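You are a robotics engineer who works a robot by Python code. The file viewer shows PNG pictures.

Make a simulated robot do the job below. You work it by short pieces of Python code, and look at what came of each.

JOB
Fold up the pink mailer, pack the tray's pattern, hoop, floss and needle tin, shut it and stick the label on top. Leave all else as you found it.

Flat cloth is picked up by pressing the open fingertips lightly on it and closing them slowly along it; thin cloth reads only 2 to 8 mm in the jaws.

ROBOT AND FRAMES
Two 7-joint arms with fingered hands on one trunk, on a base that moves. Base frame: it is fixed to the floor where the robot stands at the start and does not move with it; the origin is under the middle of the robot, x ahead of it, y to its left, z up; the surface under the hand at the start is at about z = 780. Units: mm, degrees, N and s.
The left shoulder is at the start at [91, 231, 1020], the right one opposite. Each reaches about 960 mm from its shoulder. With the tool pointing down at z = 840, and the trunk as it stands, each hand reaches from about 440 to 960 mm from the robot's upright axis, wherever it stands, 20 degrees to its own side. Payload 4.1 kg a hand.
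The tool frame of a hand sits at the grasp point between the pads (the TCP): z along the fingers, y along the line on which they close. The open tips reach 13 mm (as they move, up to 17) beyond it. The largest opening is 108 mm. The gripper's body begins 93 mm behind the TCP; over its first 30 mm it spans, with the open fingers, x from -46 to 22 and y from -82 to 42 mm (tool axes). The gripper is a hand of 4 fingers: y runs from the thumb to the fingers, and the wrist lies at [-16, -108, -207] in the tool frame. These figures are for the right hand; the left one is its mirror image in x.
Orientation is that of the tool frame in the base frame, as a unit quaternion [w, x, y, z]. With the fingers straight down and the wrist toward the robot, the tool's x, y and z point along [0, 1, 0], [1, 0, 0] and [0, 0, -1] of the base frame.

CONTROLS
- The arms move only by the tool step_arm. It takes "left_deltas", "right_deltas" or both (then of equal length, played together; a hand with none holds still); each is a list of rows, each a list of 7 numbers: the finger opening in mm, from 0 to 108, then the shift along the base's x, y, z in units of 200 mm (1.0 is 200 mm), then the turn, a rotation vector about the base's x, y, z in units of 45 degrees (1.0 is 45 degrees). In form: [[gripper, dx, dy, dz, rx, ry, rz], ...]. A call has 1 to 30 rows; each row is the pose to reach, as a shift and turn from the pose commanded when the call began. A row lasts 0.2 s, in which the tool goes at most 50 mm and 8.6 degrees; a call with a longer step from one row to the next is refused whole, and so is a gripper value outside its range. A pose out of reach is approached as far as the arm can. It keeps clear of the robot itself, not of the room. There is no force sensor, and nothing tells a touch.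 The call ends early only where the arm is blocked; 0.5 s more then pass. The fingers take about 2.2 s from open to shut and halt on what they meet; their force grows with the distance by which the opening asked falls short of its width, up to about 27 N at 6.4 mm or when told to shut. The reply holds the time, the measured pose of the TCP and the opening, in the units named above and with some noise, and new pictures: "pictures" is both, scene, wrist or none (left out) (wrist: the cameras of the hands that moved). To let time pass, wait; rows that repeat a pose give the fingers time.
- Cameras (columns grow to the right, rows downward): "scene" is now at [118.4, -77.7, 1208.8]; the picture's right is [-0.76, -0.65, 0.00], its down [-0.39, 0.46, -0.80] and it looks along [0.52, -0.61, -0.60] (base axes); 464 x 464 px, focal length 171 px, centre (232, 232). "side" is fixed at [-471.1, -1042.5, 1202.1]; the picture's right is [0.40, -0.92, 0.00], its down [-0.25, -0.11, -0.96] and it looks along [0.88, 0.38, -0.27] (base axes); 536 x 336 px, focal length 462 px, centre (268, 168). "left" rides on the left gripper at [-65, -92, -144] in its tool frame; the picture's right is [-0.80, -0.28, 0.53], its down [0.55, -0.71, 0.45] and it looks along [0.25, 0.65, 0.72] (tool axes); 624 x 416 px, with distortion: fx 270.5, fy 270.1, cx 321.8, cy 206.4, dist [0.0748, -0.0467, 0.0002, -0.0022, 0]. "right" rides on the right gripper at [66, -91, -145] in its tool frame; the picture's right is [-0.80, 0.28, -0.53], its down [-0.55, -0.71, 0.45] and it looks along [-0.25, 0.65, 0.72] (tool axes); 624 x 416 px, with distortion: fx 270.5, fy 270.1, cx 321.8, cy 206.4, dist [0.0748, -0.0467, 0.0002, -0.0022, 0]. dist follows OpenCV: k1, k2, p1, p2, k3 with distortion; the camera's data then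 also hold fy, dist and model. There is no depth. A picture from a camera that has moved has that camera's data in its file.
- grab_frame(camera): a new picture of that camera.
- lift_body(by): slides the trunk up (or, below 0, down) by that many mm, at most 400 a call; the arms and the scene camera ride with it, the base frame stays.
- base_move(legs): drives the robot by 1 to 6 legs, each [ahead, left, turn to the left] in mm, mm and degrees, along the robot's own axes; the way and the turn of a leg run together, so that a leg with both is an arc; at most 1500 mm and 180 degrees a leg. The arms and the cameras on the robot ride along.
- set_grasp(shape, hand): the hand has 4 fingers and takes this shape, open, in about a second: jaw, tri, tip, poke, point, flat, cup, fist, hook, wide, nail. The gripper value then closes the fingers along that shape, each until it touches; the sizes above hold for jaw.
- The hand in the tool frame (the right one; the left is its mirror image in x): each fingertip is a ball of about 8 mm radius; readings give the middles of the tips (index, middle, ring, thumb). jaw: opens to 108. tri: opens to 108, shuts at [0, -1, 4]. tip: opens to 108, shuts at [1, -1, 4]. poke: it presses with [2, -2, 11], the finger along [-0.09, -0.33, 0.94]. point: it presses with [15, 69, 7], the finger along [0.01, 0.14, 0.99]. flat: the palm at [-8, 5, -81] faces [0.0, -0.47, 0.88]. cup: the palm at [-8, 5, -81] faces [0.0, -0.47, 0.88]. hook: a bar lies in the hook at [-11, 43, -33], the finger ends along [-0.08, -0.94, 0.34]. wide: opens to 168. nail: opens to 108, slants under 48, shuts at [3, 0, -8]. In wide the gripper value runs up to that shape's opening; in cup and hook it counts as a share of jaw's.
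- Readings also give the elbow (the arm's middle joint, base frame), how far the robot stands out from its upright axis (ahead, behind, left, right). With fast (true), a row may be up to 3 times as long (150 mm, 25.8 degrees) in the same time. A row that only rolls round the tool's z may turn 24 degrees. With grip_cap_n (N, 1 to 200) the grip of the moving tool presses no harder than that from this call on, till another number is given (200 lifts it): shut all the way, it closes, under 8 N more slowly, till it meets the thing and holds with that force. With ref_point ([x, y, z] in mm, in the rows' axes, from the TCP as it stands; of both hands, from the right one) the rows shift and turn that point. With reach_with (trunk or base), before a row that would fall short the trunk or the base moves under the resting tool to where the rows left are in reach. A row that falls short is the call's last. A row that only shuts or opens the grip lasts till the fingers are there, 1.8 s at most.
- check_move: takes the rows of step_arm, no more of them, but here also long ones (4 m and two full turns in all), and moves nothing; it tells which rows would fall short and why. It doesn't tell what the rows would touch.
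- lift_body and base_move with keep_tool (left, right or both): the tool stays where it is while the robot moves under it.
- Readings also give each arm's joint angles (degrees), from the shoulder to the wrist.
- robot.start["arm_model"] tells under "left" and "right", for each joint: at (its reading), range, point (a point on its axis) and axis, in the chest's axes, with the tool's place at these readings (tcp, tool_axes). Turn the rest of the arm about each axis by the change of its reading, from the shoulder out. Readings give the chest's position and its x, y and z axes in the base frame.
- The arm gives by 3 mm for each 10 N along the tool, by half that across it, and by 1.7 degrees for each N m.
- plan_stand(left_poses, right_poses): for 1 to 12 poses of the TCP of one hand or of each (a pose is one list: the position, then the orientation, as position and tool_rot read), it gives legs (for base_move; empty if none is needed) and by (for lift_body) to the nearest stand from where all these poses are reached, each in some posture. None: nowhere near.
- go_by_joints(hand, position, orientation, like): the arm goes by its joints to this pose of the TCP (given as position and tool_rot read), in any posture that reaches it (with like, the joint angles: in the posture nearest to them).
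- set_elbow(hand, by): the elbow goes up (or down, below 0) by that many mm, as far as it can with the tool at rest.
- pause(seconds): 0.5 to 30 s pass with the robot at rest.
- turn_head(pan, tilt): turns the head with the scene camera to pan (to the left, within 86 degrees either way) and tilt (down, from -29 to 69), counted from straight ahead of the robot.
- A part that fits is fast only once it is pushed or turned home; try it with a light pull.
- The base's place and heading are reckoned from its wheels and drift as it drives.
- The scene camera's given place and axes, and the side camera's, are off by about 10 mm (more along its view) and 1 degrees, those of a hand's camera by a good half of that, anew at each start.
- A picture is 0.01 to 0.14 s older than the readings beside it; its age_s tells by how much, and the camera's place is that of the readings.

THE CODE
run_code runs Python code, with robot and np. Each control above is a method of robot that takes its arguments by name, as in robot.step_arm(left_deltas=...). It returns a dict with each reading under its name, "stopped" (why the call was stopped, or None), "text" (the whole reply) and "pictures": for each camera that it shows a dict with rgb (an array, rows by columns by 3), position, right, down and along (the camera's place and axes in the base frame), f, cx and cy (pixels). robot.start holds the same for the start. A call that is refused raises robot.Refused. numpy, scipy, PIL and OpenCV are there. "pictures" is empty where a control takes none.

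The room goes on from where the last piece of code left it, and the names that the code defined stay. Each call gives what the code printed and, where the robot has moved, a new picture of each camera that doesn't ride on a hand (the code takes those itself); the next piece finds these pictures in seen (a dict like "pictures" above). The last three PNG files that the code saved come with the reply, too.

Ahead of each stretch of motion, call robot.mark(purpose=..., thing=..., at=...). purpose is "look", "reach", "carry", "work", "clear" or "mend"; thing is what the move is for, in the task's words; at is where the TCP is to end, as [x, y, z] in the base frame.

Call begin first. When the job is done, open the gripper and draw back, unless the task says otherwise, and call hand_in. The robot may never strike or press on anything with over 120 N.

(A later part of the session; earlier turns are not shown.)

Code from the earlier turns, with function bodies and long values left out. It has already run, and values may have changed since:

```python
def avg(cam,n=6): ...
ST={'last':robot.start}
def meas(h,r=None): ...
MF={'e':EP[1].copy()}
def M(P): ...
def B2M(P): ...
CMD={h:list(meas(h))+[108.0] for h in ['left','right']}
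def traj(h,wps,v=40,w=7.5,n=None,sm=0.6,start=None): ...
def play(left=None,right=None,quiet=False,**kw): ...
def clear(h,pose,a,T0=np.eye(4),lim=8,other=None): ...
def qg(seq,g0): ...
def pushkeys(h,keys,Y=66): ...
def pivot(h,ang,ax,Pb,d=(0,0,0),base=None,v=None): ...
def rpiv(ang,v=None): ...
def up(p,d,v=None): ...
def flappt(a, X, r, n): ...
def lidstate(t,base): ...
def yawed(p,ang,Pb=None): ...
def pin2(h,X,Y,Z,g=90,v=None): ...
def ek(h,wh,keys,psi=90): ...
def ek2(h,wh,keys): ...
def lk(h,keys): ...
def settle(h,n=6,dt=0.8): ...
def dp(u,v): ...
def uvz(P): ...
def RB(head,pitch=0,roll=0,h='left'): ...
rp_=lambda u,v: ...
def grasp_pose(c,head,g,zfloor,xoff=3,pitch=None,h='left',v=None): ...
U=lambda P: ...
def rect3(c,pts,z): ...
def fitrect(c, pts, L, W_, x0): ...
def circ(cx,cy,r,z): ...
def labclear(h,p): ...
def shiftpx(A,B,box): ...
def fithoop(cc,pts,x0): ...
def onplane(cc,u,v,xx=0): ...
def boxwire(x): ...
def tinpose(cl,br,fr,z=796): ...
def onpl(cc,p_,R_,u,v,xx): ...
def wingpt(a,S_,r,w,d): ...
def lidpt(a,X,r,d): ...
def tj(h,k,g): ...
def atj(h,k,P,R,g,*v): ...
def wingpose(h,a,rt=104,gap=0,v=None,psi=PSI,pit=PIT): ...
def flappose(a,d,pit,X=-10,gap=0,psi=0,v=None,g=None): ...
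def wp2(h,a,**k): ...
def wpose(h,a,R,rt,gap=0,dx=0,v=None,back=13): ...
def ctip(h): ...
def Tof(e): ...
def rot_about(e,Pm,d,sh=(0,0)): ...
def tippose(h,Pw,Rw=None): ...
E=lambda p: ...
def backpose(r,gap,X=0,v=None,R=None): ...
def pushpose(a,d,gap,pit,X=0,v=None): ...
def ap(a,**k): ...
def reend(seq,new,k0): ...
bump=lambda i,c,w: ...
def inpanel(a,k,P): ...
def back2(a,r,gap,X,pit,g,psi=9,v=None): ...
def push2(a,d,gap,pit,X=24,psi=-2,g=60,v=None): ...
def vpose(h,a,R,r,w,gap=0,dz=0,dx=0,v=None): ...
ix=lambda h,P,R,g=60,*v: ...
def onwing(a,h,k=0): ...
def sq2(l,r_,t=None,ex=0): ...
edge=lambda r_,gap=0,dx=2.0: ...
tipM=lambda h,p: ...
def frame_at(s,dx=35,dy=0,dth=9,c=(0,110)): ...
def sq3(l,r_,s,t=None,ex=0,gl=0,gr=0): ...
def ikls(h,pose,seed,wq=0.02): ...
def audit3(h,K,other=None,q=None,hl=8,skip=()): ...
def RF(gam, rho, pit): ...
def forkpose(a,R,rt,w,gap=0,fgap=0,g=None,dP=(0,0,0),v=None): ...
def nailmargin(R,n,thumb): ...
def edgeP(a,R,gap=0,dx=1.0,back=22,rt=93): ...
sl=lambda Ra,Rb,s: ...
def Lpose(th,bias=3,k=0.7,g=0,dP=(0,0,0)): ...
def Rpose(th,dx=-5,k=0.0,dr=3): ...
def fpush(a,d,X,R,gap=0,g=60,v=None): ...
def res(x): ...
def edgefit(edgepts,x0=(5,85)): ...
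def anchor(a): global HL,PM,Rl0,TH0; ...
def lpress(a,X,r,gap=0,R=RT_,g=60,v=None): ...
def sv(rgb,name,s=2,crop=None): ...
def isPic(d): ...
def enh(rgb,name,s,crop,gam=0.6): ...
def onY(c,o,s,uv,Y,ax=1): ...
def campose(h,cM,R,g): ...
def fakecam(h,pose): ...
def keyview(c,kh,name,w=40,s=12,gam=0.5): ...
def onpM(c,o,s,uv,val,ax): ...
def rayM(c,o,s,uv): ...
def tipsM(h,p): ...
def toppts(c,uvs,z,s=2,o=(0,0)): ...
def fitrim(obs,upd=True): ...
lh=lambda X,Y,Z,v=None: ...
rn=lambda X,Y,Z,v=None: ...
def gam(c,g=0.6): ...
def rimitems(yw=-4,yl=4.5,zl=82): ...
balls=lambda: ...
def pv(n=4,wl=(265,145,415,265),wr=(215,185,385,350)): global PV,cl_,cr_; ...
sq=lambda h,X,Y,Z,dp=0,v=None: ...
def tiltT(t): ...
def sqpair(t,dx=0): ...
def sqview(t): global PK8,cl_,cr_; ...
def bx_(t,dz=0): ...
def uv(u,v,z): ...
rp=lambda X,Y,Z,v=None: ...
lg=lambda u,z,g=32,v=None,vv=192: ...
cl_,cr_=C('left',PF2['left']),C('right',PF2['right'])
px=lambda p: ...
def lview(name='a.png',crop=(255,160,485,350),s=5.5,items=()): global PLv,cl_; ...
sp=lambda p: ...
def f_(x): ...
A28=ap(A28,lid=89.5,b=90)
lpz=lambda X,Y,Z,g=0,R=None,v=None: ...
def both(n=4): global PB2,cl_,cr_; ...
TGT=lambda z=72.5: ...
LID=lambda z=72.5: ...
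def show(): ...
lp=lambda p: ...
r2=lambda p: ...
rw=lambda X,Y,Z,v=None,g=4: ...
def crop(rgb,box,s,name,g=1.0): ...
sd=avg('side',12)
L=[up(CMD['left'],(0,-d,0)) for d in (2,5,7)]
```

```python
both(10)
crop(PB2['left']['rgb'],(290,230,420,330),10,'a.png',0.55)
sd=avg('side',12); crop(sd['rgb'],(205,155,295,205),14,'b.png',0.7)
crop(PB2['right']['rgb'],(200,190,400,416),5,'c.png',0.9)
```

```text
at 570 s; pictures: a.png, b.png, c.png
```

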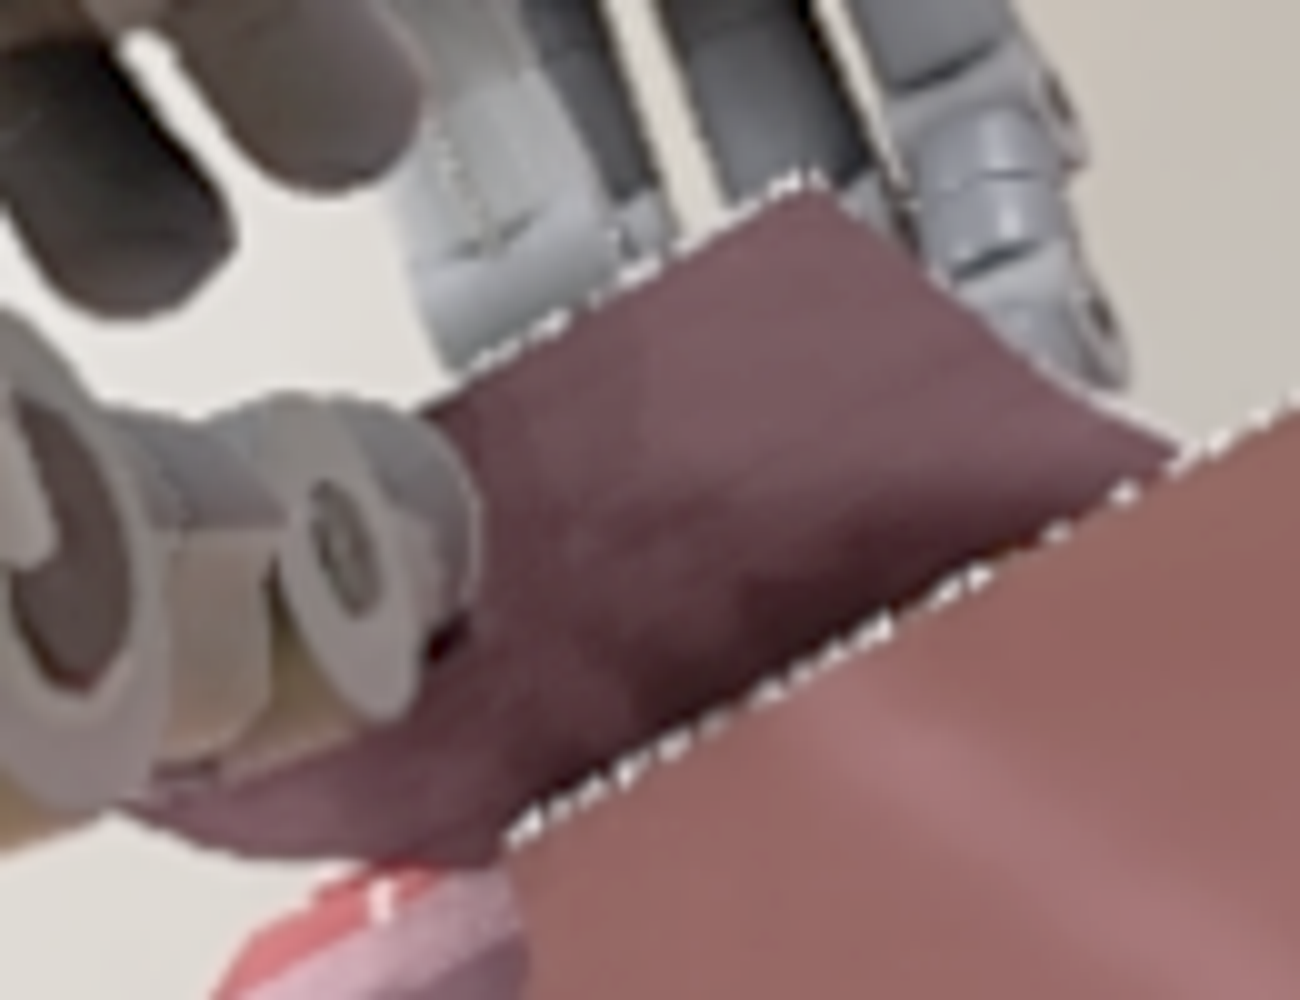

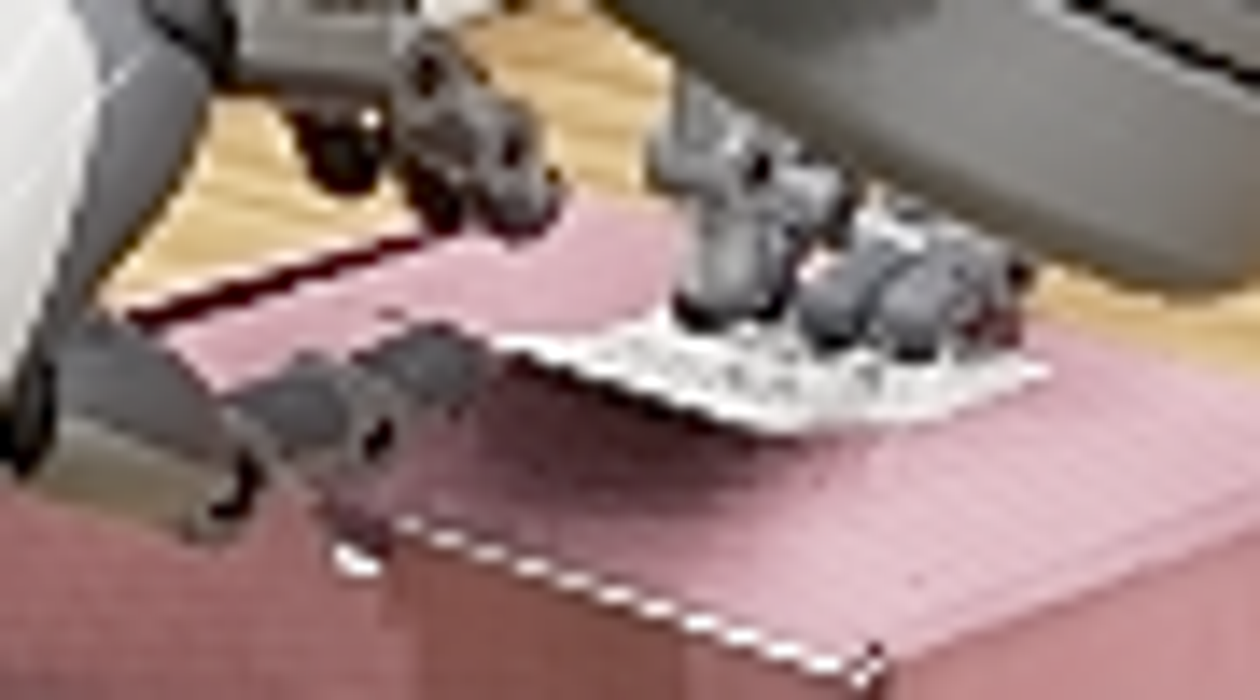

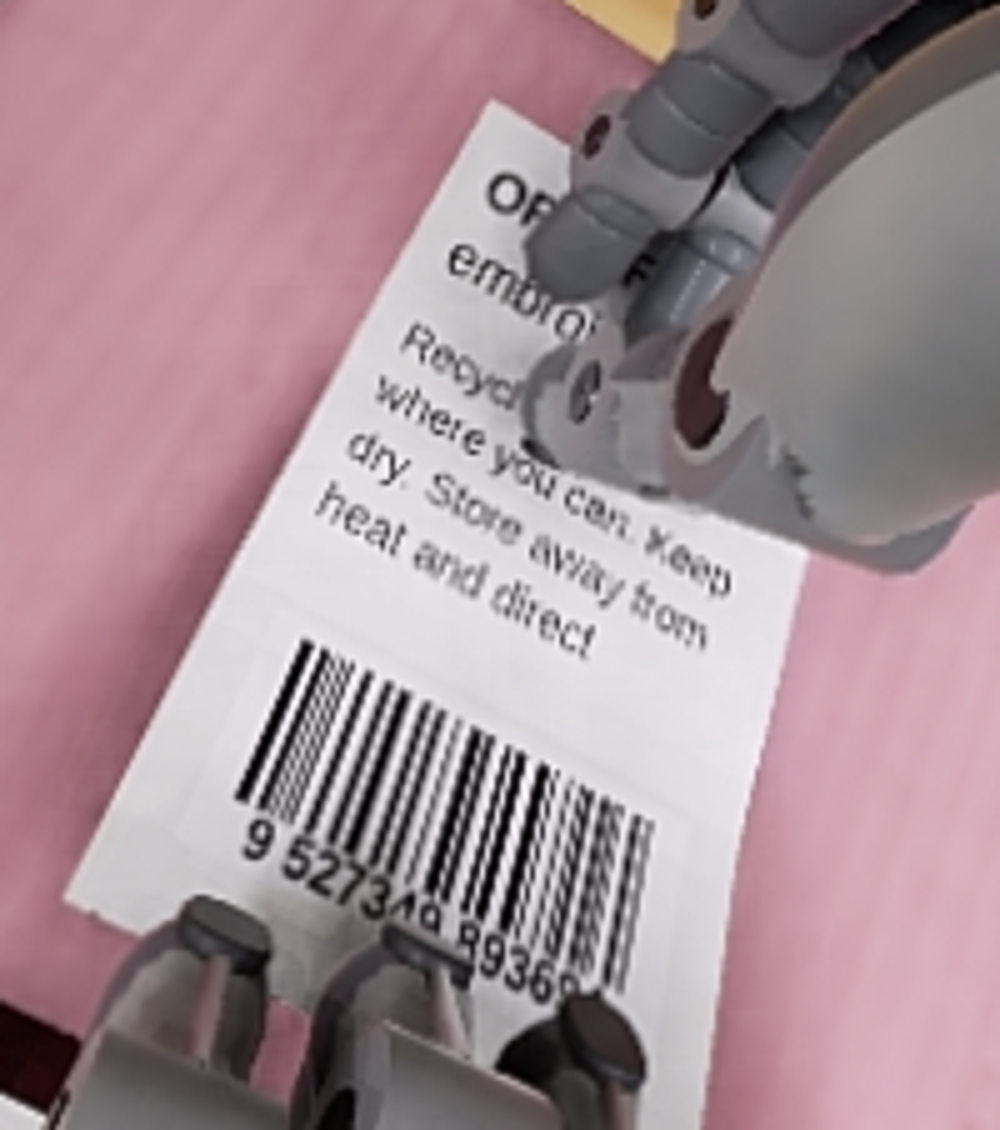

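```python
L=[up(CMD['left'],(0,-d,0)) for d in (3,8,12)]
robot.mark(purpose='clear',thing='label',at=[float(x) for x in L[-1][0]])
play(left=L)
print(tipsM('right',tuple(meas('right'))+(4,)),ST['last']['left_fingertips'])
show()
```

```text
left M [ -3.   -5.6 107.1] err [-0.9  0.3  0.9] rot 0.4 gap 12.7 q [17, 9, -51, 105, 100, 55, -98] elb [-273. -457.   69.]
right M [-11.4  93.1  87.9] err [0.8 0.7 6. ] rot 0.5 gap 3.8 q [58, 25, -55, 83, 44, -82, 67] elb [ 291. -180.  273.]
{'index': array([-20.9, 101.7,  82.4]), 'middle': array([ -2.2, 101.8,  80.5]), 'thumb': array([-12. ,  81.8,  88.3])} [[-7.8, 14.5, 4.2], [10.4, 15.2, 5.3], [28.0, 15.2, 0.1], [0.2, -16.1, 4.0]]
at 572 s; pictures: scene, side, a.png, b.png
```

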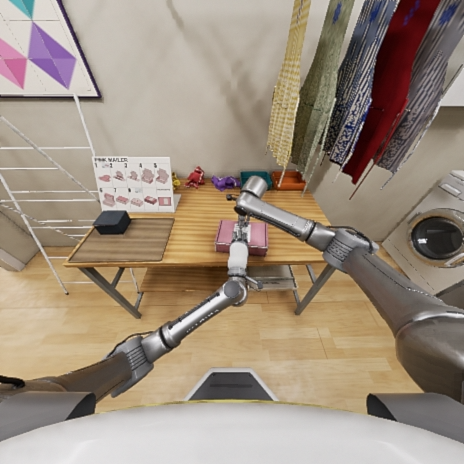

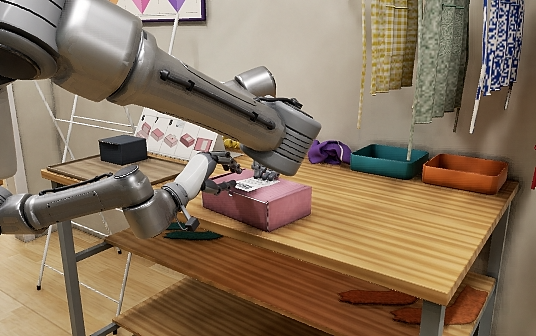

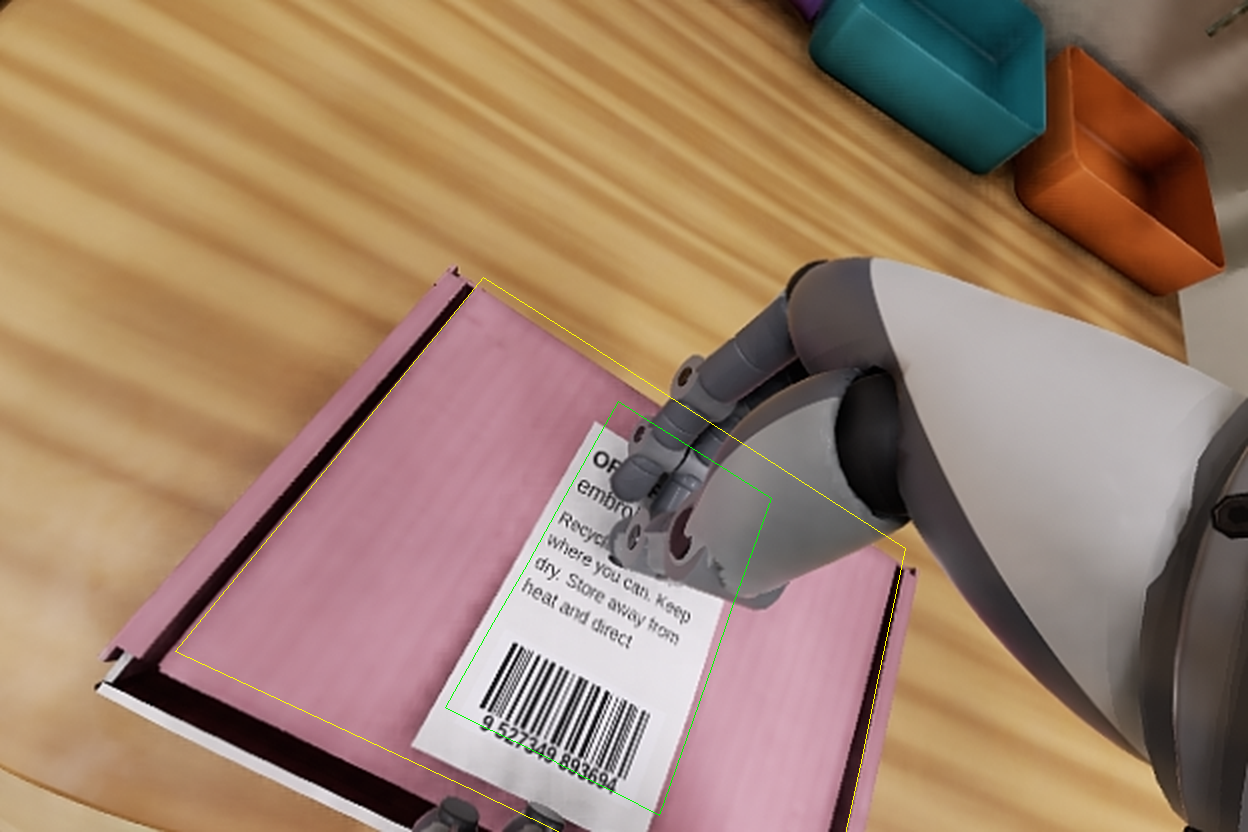

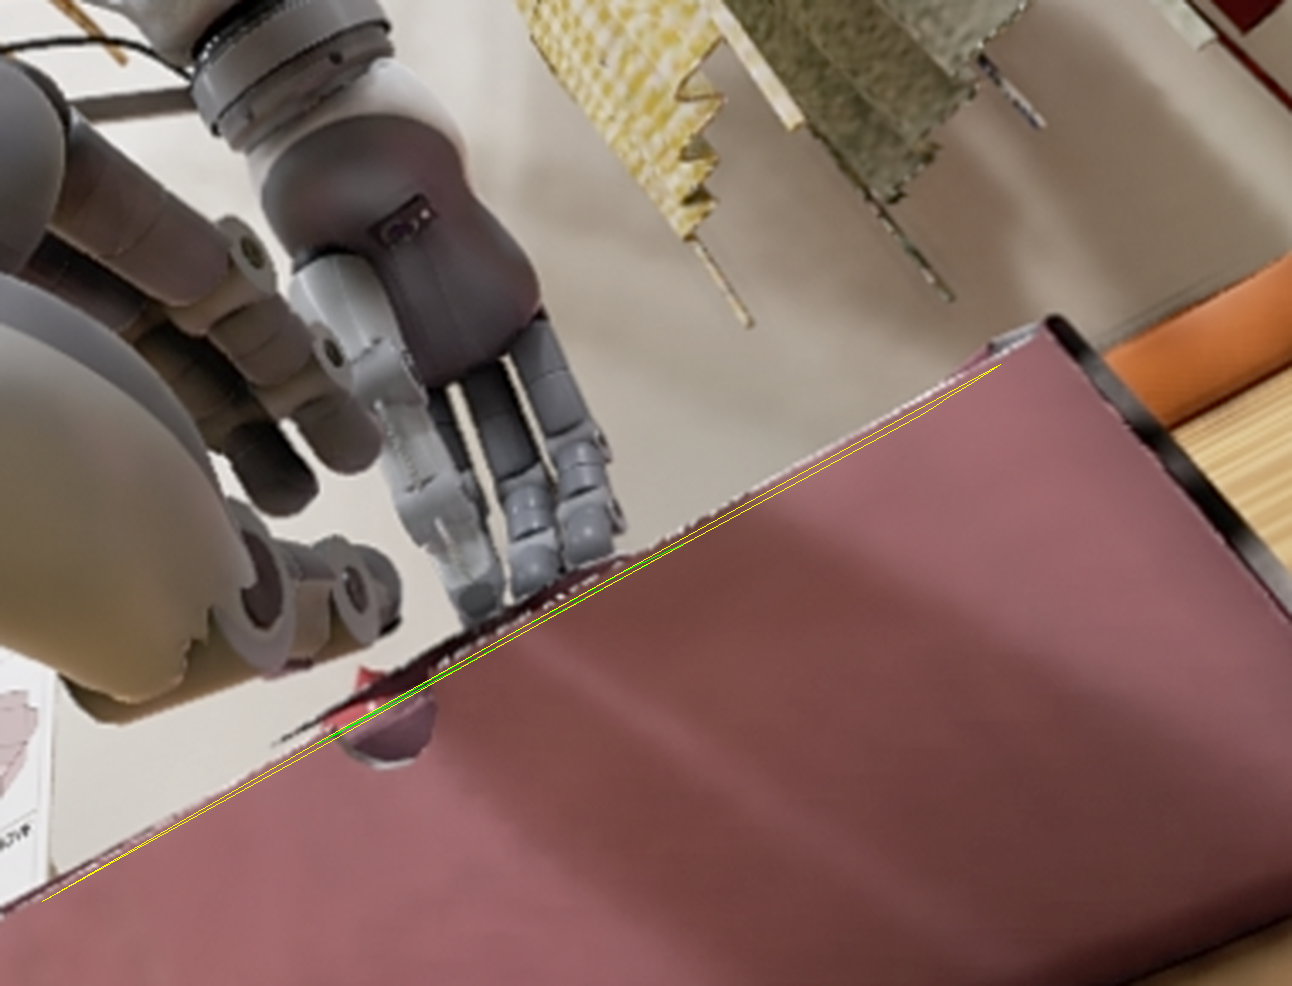

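```python
both(10)
crop(PB2['left']['rgb'],(280,240,430,350),8,'a.png',0.55)
sd=avg('side',12); crop(sd['rgb'],(190,155,320,240),10,'b.png',0.8)
crop(PB2['right']['rgb'],(40,120,480,416),3,'c.png',0.9)
for nm,b,z in [('BL',(453,268),72.5),('BR',(915,568),72.5),('FLw',(97,686),72.5),('lidFL',(160,672),70),('labFL',(595,422),72.5),('labNL',(412,746),77),('labNL',(412,746),71)]: print(nm,onY(cr_,(0,0),2,b,z,2))
```

```text
BL [-116.   143.2   72.5]
BR [112.  141.2  72.5]
FLw [-115.    -9.6   72.5]
lidFL [-105.9   -1.9   70. ]
labFL [-41.4 120.   72.5]
labNL [-40.9   7.9  77. ]
labNL [-40.3   6.9  71. ]
at 572 s; pictures: a.png, b.png, c.png
```

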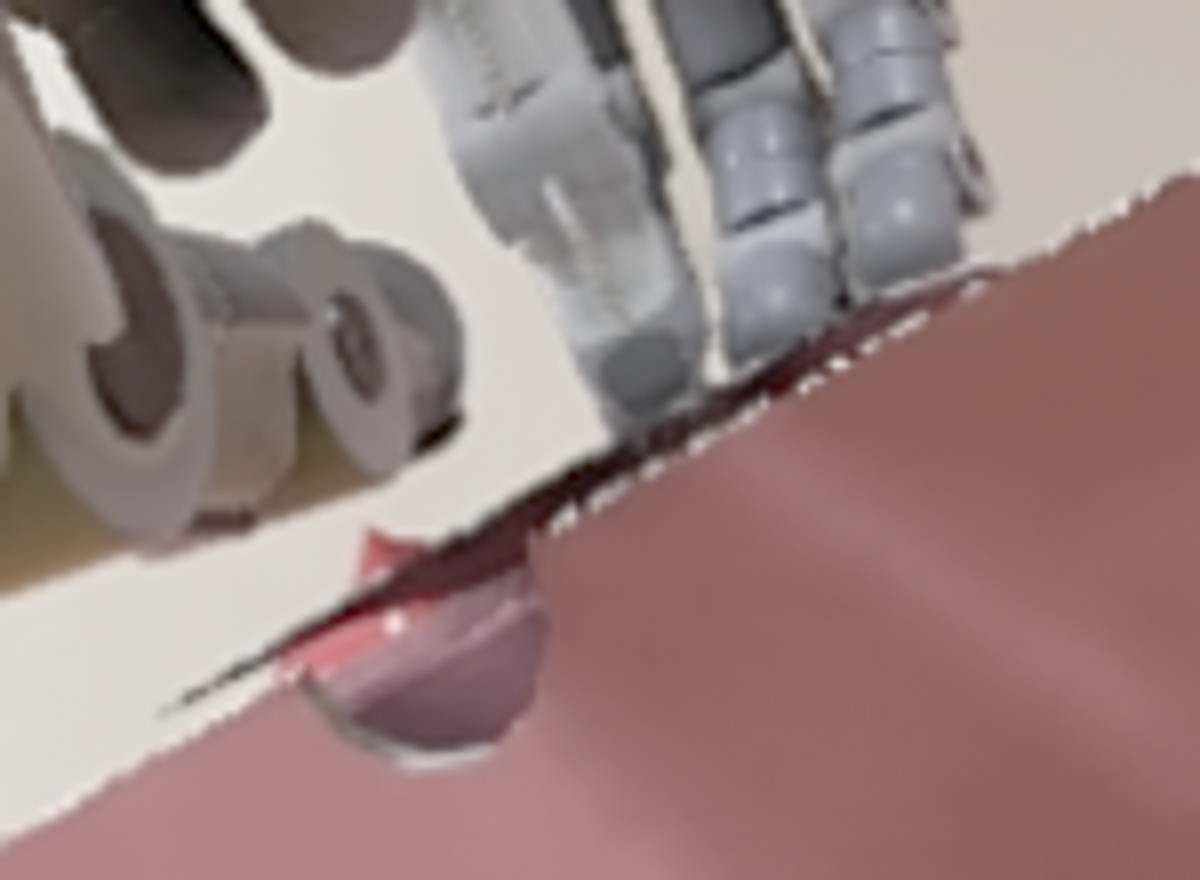

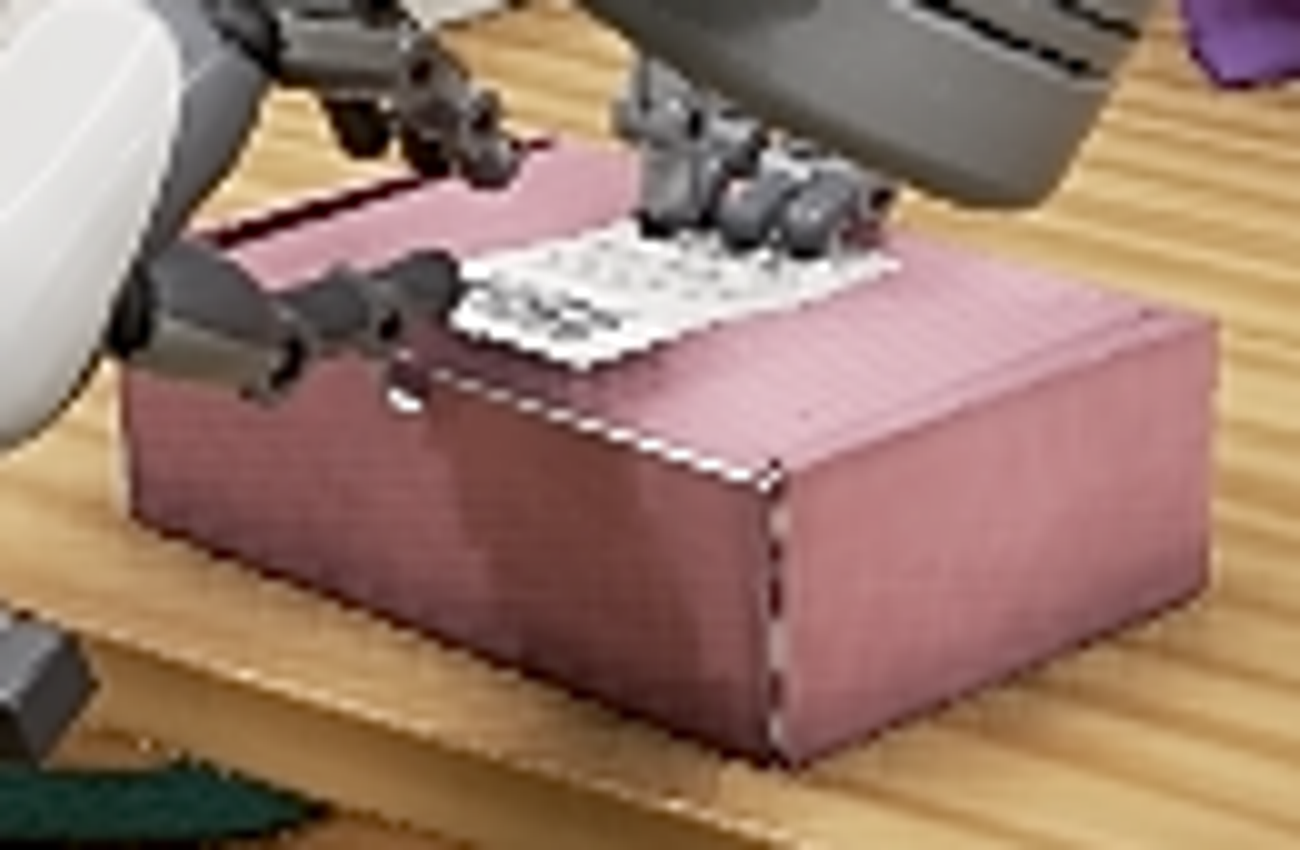

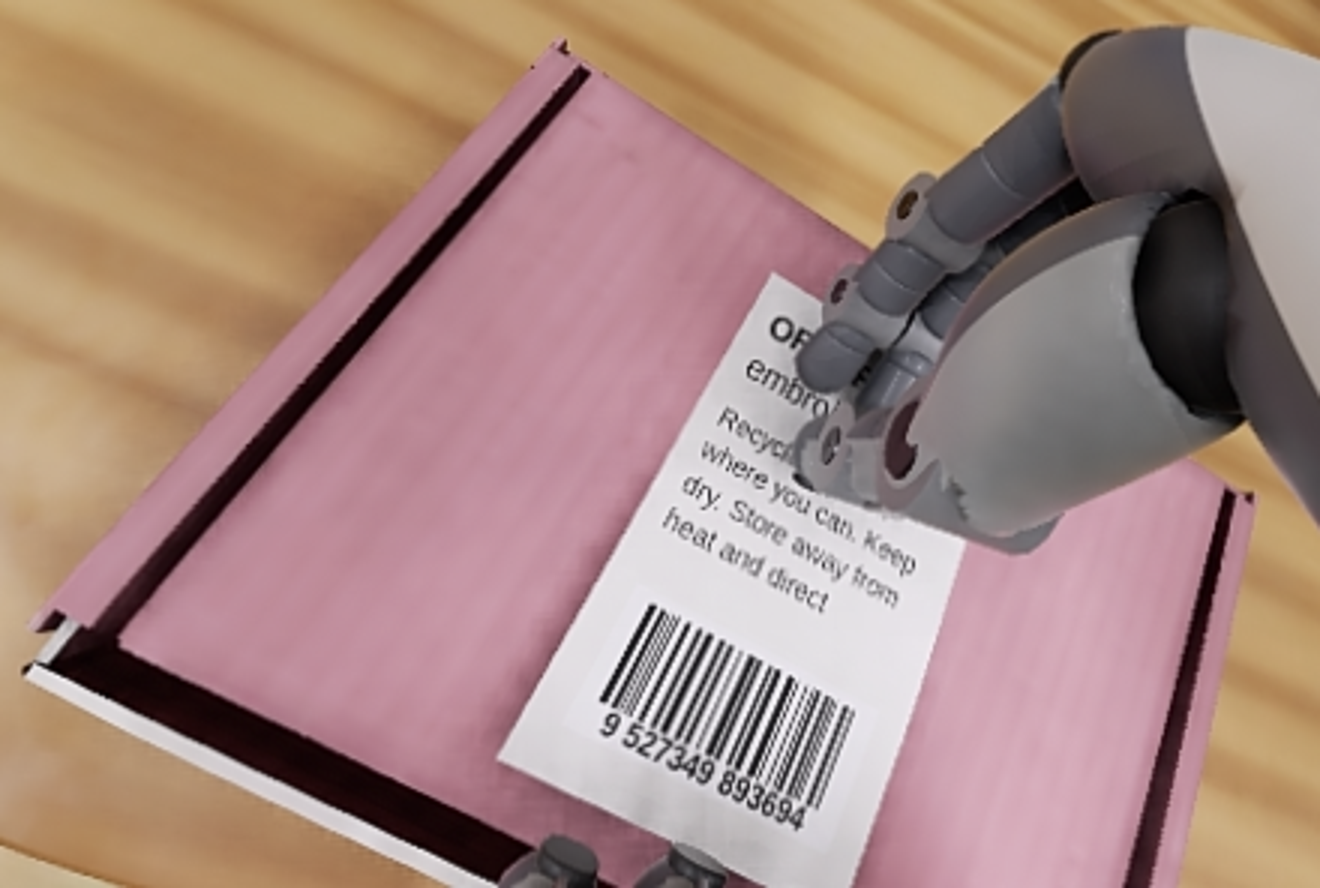

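```python
o=M([-2.5,-5.5,0]); MF['e']=np.array([o[0],o[1],MF['e'][2]])
print(B2M(CMD['left'][0]),tipsM('right',CMD['right']))
zc=lambda Y:77.5-(106-Y)*3.0/90
L=traj('left',[up(CMD['left'],(0,-60,8),20)],v=20)
Rr_=traj('right',[rw(2,103,77.2,6),rw(11,86,zc(86),8)],v=8,n=len(L))
print(len(L))
robot.mark(purpose='work',thing='label',at=[float(x) for x in Rr_[-1][0]])
play(left=L,right=Rr_)
print(tipsM('right',tuple(meas('right'))+(4,)))
show()
```

```text
[  0.4  -0.4 106.2] {'index': array([-19.2, 106.4,  76.4]), 'middle': array([ -0.5, 106.5,  74.5]), 'thumb': array([-10.3,  86.6,  82.4])}
5
left M [ -2.1 -61.9 113.8] err [-2.5 -1.5 -0.4] rot 0.4 gap 12.7 q [10, 11, -55, 115, 98, 57, -103] elb [-283. -498.   58.]
right M [ 1.7 79.2 88.2] err [-0.1  1.9  3.9] rot 0.3 gap 3.9 q [56, 27, -55, 89, 43, -84, 69] elb [ 310. -178.  263.]
{'index': array([-7.8, 87.7, 82.7]), 'middle': array([10.9, 87.9, 80.8]), 'thumb': array([ 1.2, 67.9, 88.7])}
at 574 s; pictures: scene, side, a.png, b.png
```

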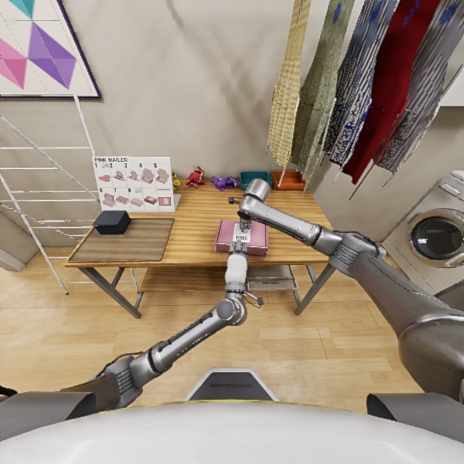

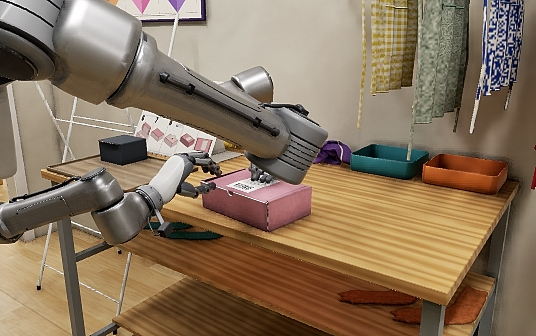

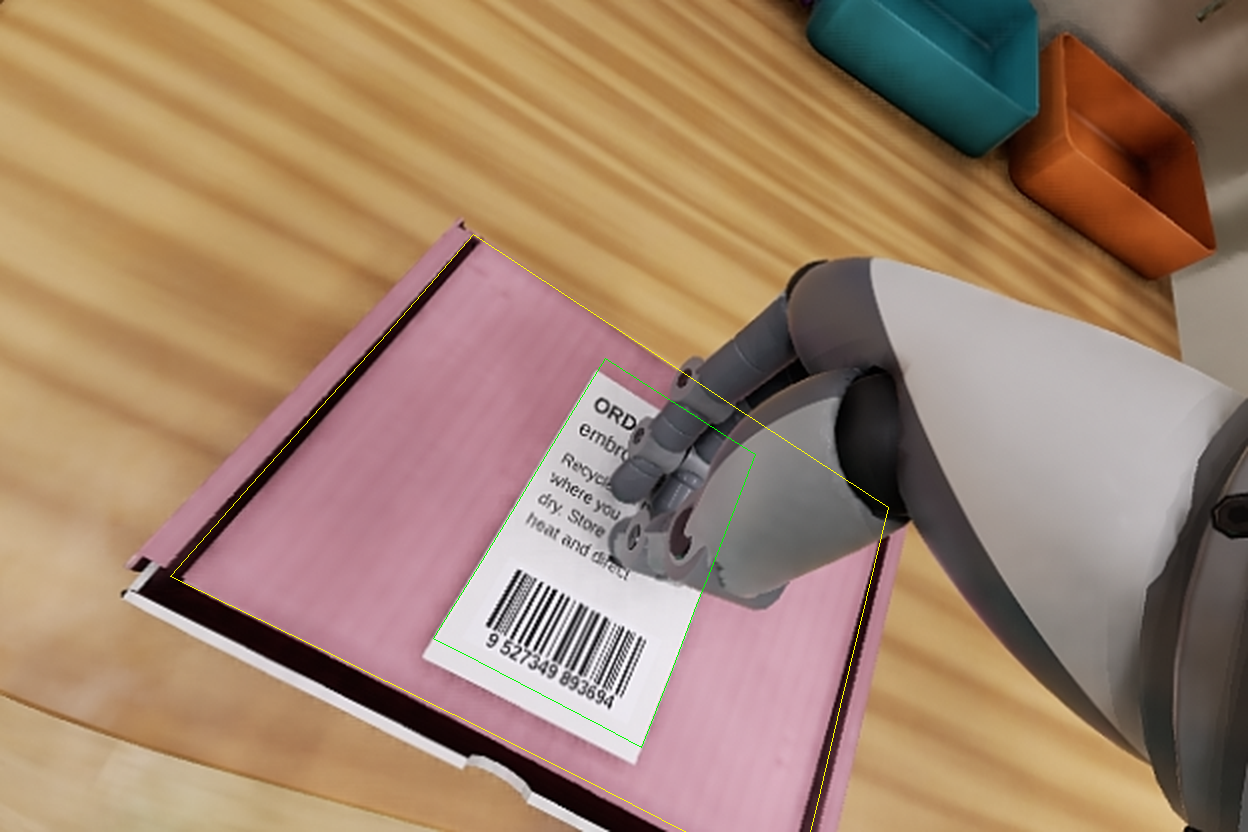

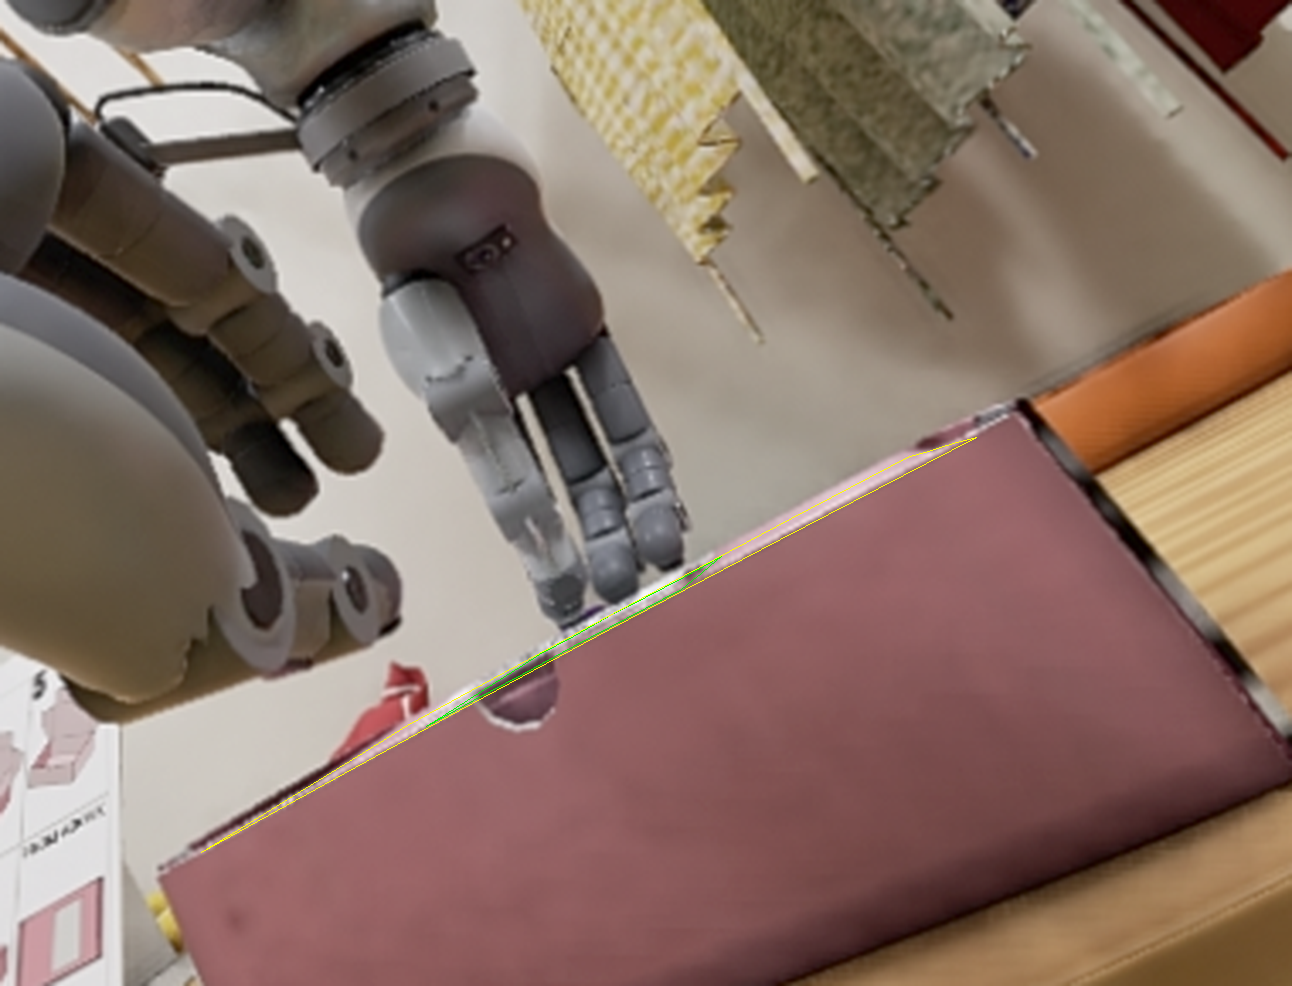

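```python
Rr_=traj('right',[rw(13,18,zc(18)+0.5,7),rw(-14,18,zc(18)+0.5,6)],v=7)
print(len(Rr_),[clear('right',p,A28,lim=30,other=CMD['left']) .get('OTHER/thumb') for p in Rr_[-8::3]])
robot.mark(purpose='work',thing='label',at=[float(x) for x in Rr_[-1][0]])
play(right=Rr_)
print(tipsM('right',tuple(meas('right'))+(4,)))
show()
```

```text
16 [17.3, 6.7, 7.2]
left M [ -1.7 -61.7 113.7] err [-2.1 -1.3 -0.5] rot 0.4 gap 12.7 q [10, 11, -55, 115, 98, 57, -103] elb [-281. -500.   61.]
right M [-19.6   9.4  84.8] err [3.7 0.1 2.3] rot 0.4 gap 4.0 q [52, 27, -56, 102, 39, -91, 78] elb [ 321. -196.  240.]
{'index': array([-29. ,  18. ,  79.3]), 'middle': array([-10.3,  18. ,  77.3]), 'thumb': array([-20.2,  -1.8,  85.3])}
at 577 s; pictures: scene, side, a.png, b.png
```

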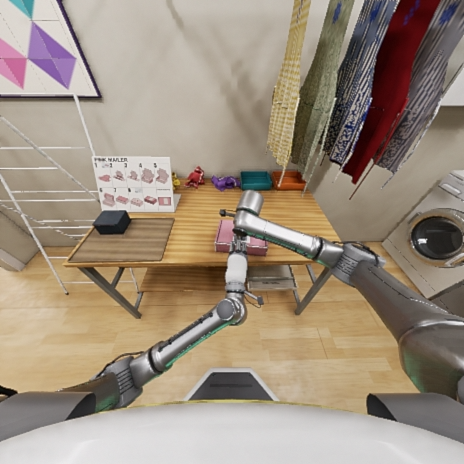

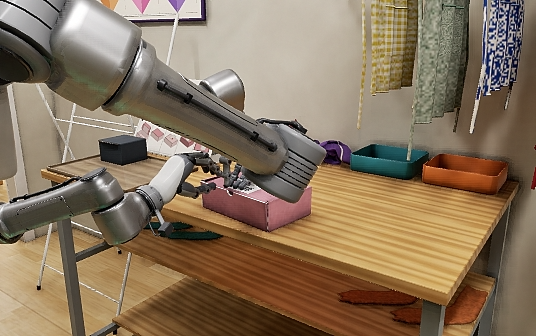

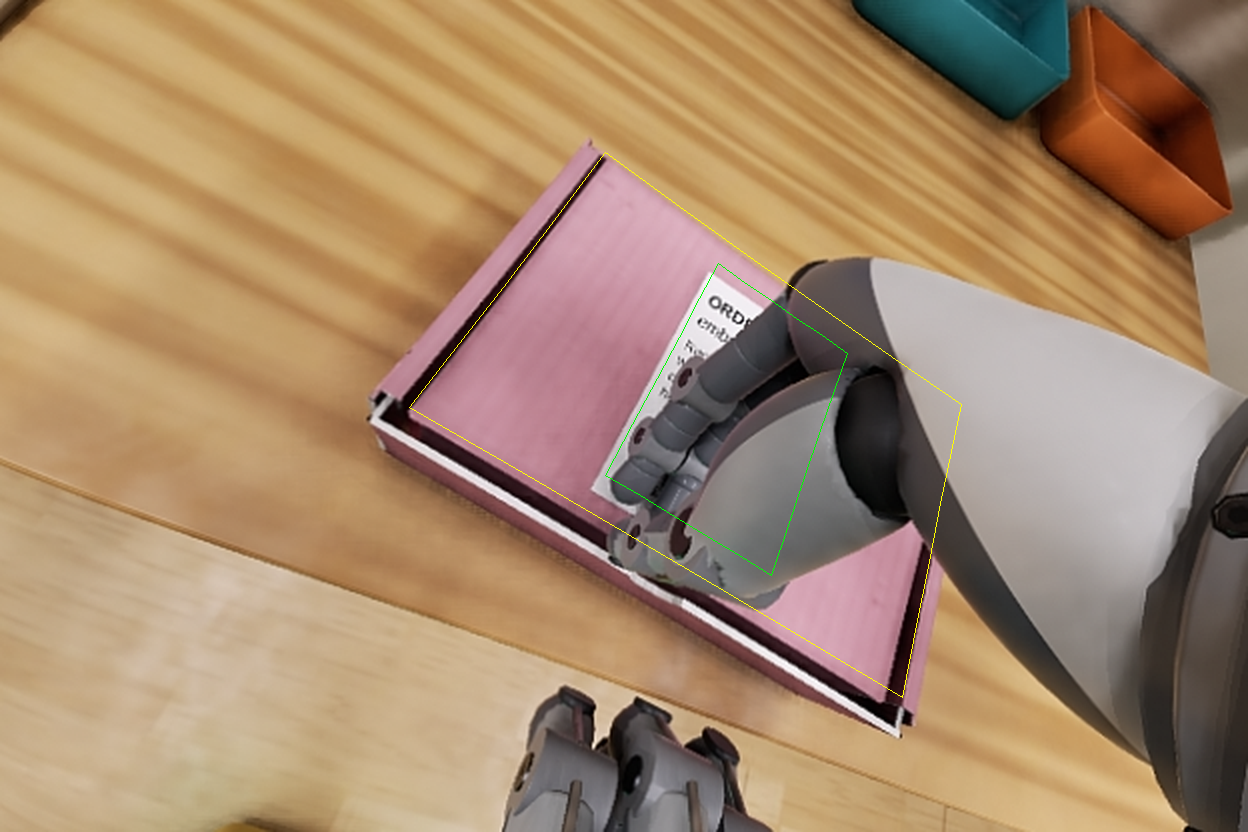

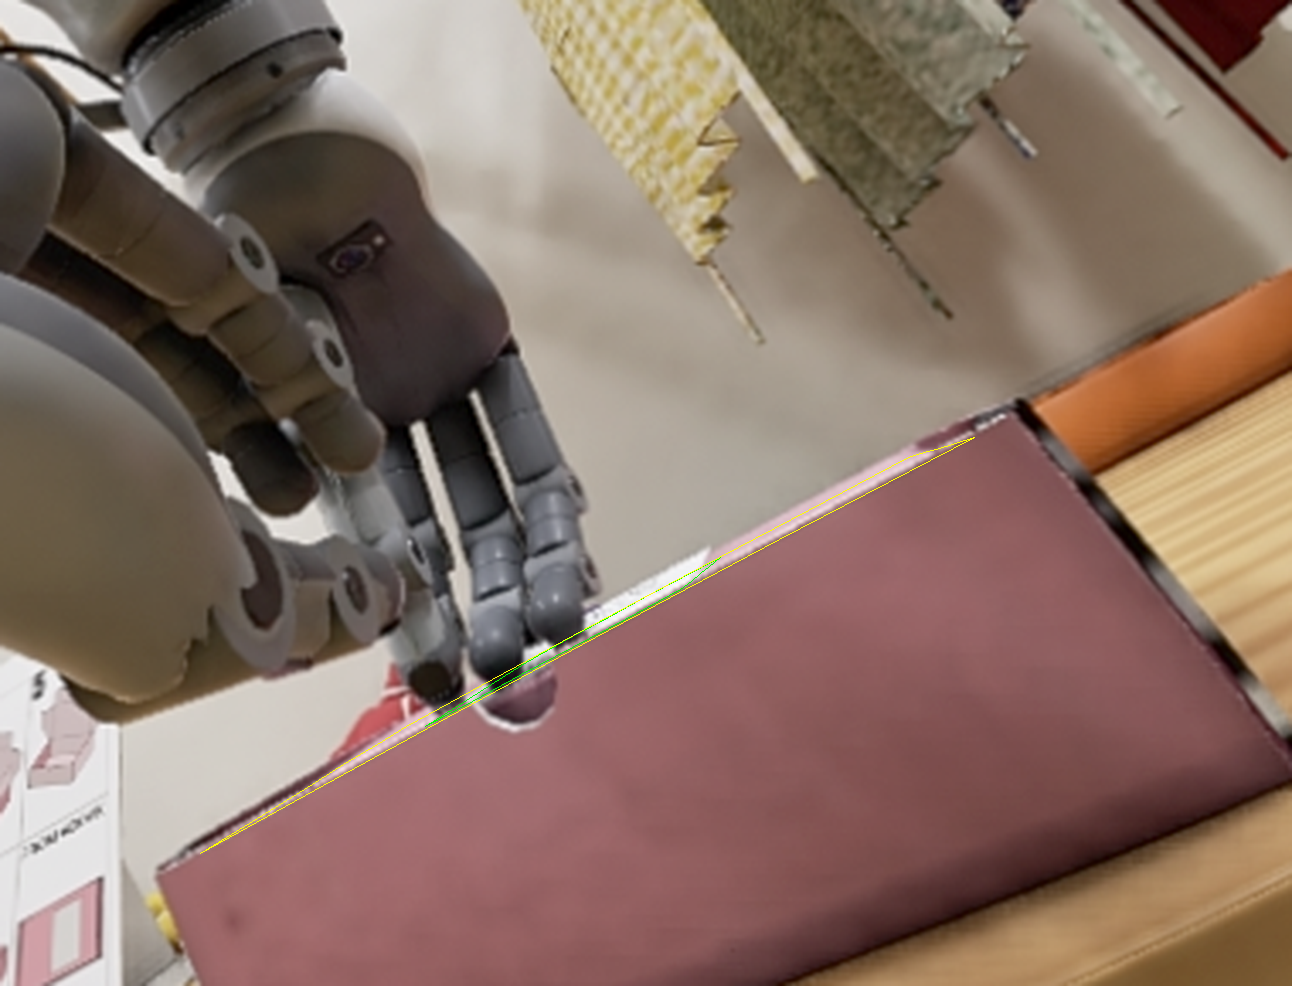

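```python
Rr_=traj('right',[rw(-14,24,74.3,5),rw(-13,120,77.6,7),rw(13,120,77.6,6)],v=7)
print(len(Rr_))
robot.mark(purpose='work',thing='label',at=[float(x) for x in Rr_[-1][0]])
play(right=Rr_)
print(tipsM('right',tuple(meas('right'))+(4,)))
show()
both(10); crop(PB2['left']['rgb'],(320,240,470,350),8,'c.png',0.9)
```

```text
21
left M [ -2.3 -61.7 113.7] err [-2.7 -1.4 -0.5] rot 0.4 gap 12.7 q [10, 11, -55, 115, 98, 57, -103] elb [-283. -501.   58.]
right M [  2.9 111.4  89.9] err [-0.9  0.1  4.9] rot 0.3 gap 3.5 q [59, 26, -55, 81, 45, -80, 65] elb [ 296. -168.  277.]
{'index': array([ -6.6, 120. ,  84.4]), 'middle': array([ 12.1, 120.1,  82.4]), 'thumb': array([  2.3, 100.2,  90.4])}
at 582 s; pictures: scene, side, a.png, b.png, c.png
```

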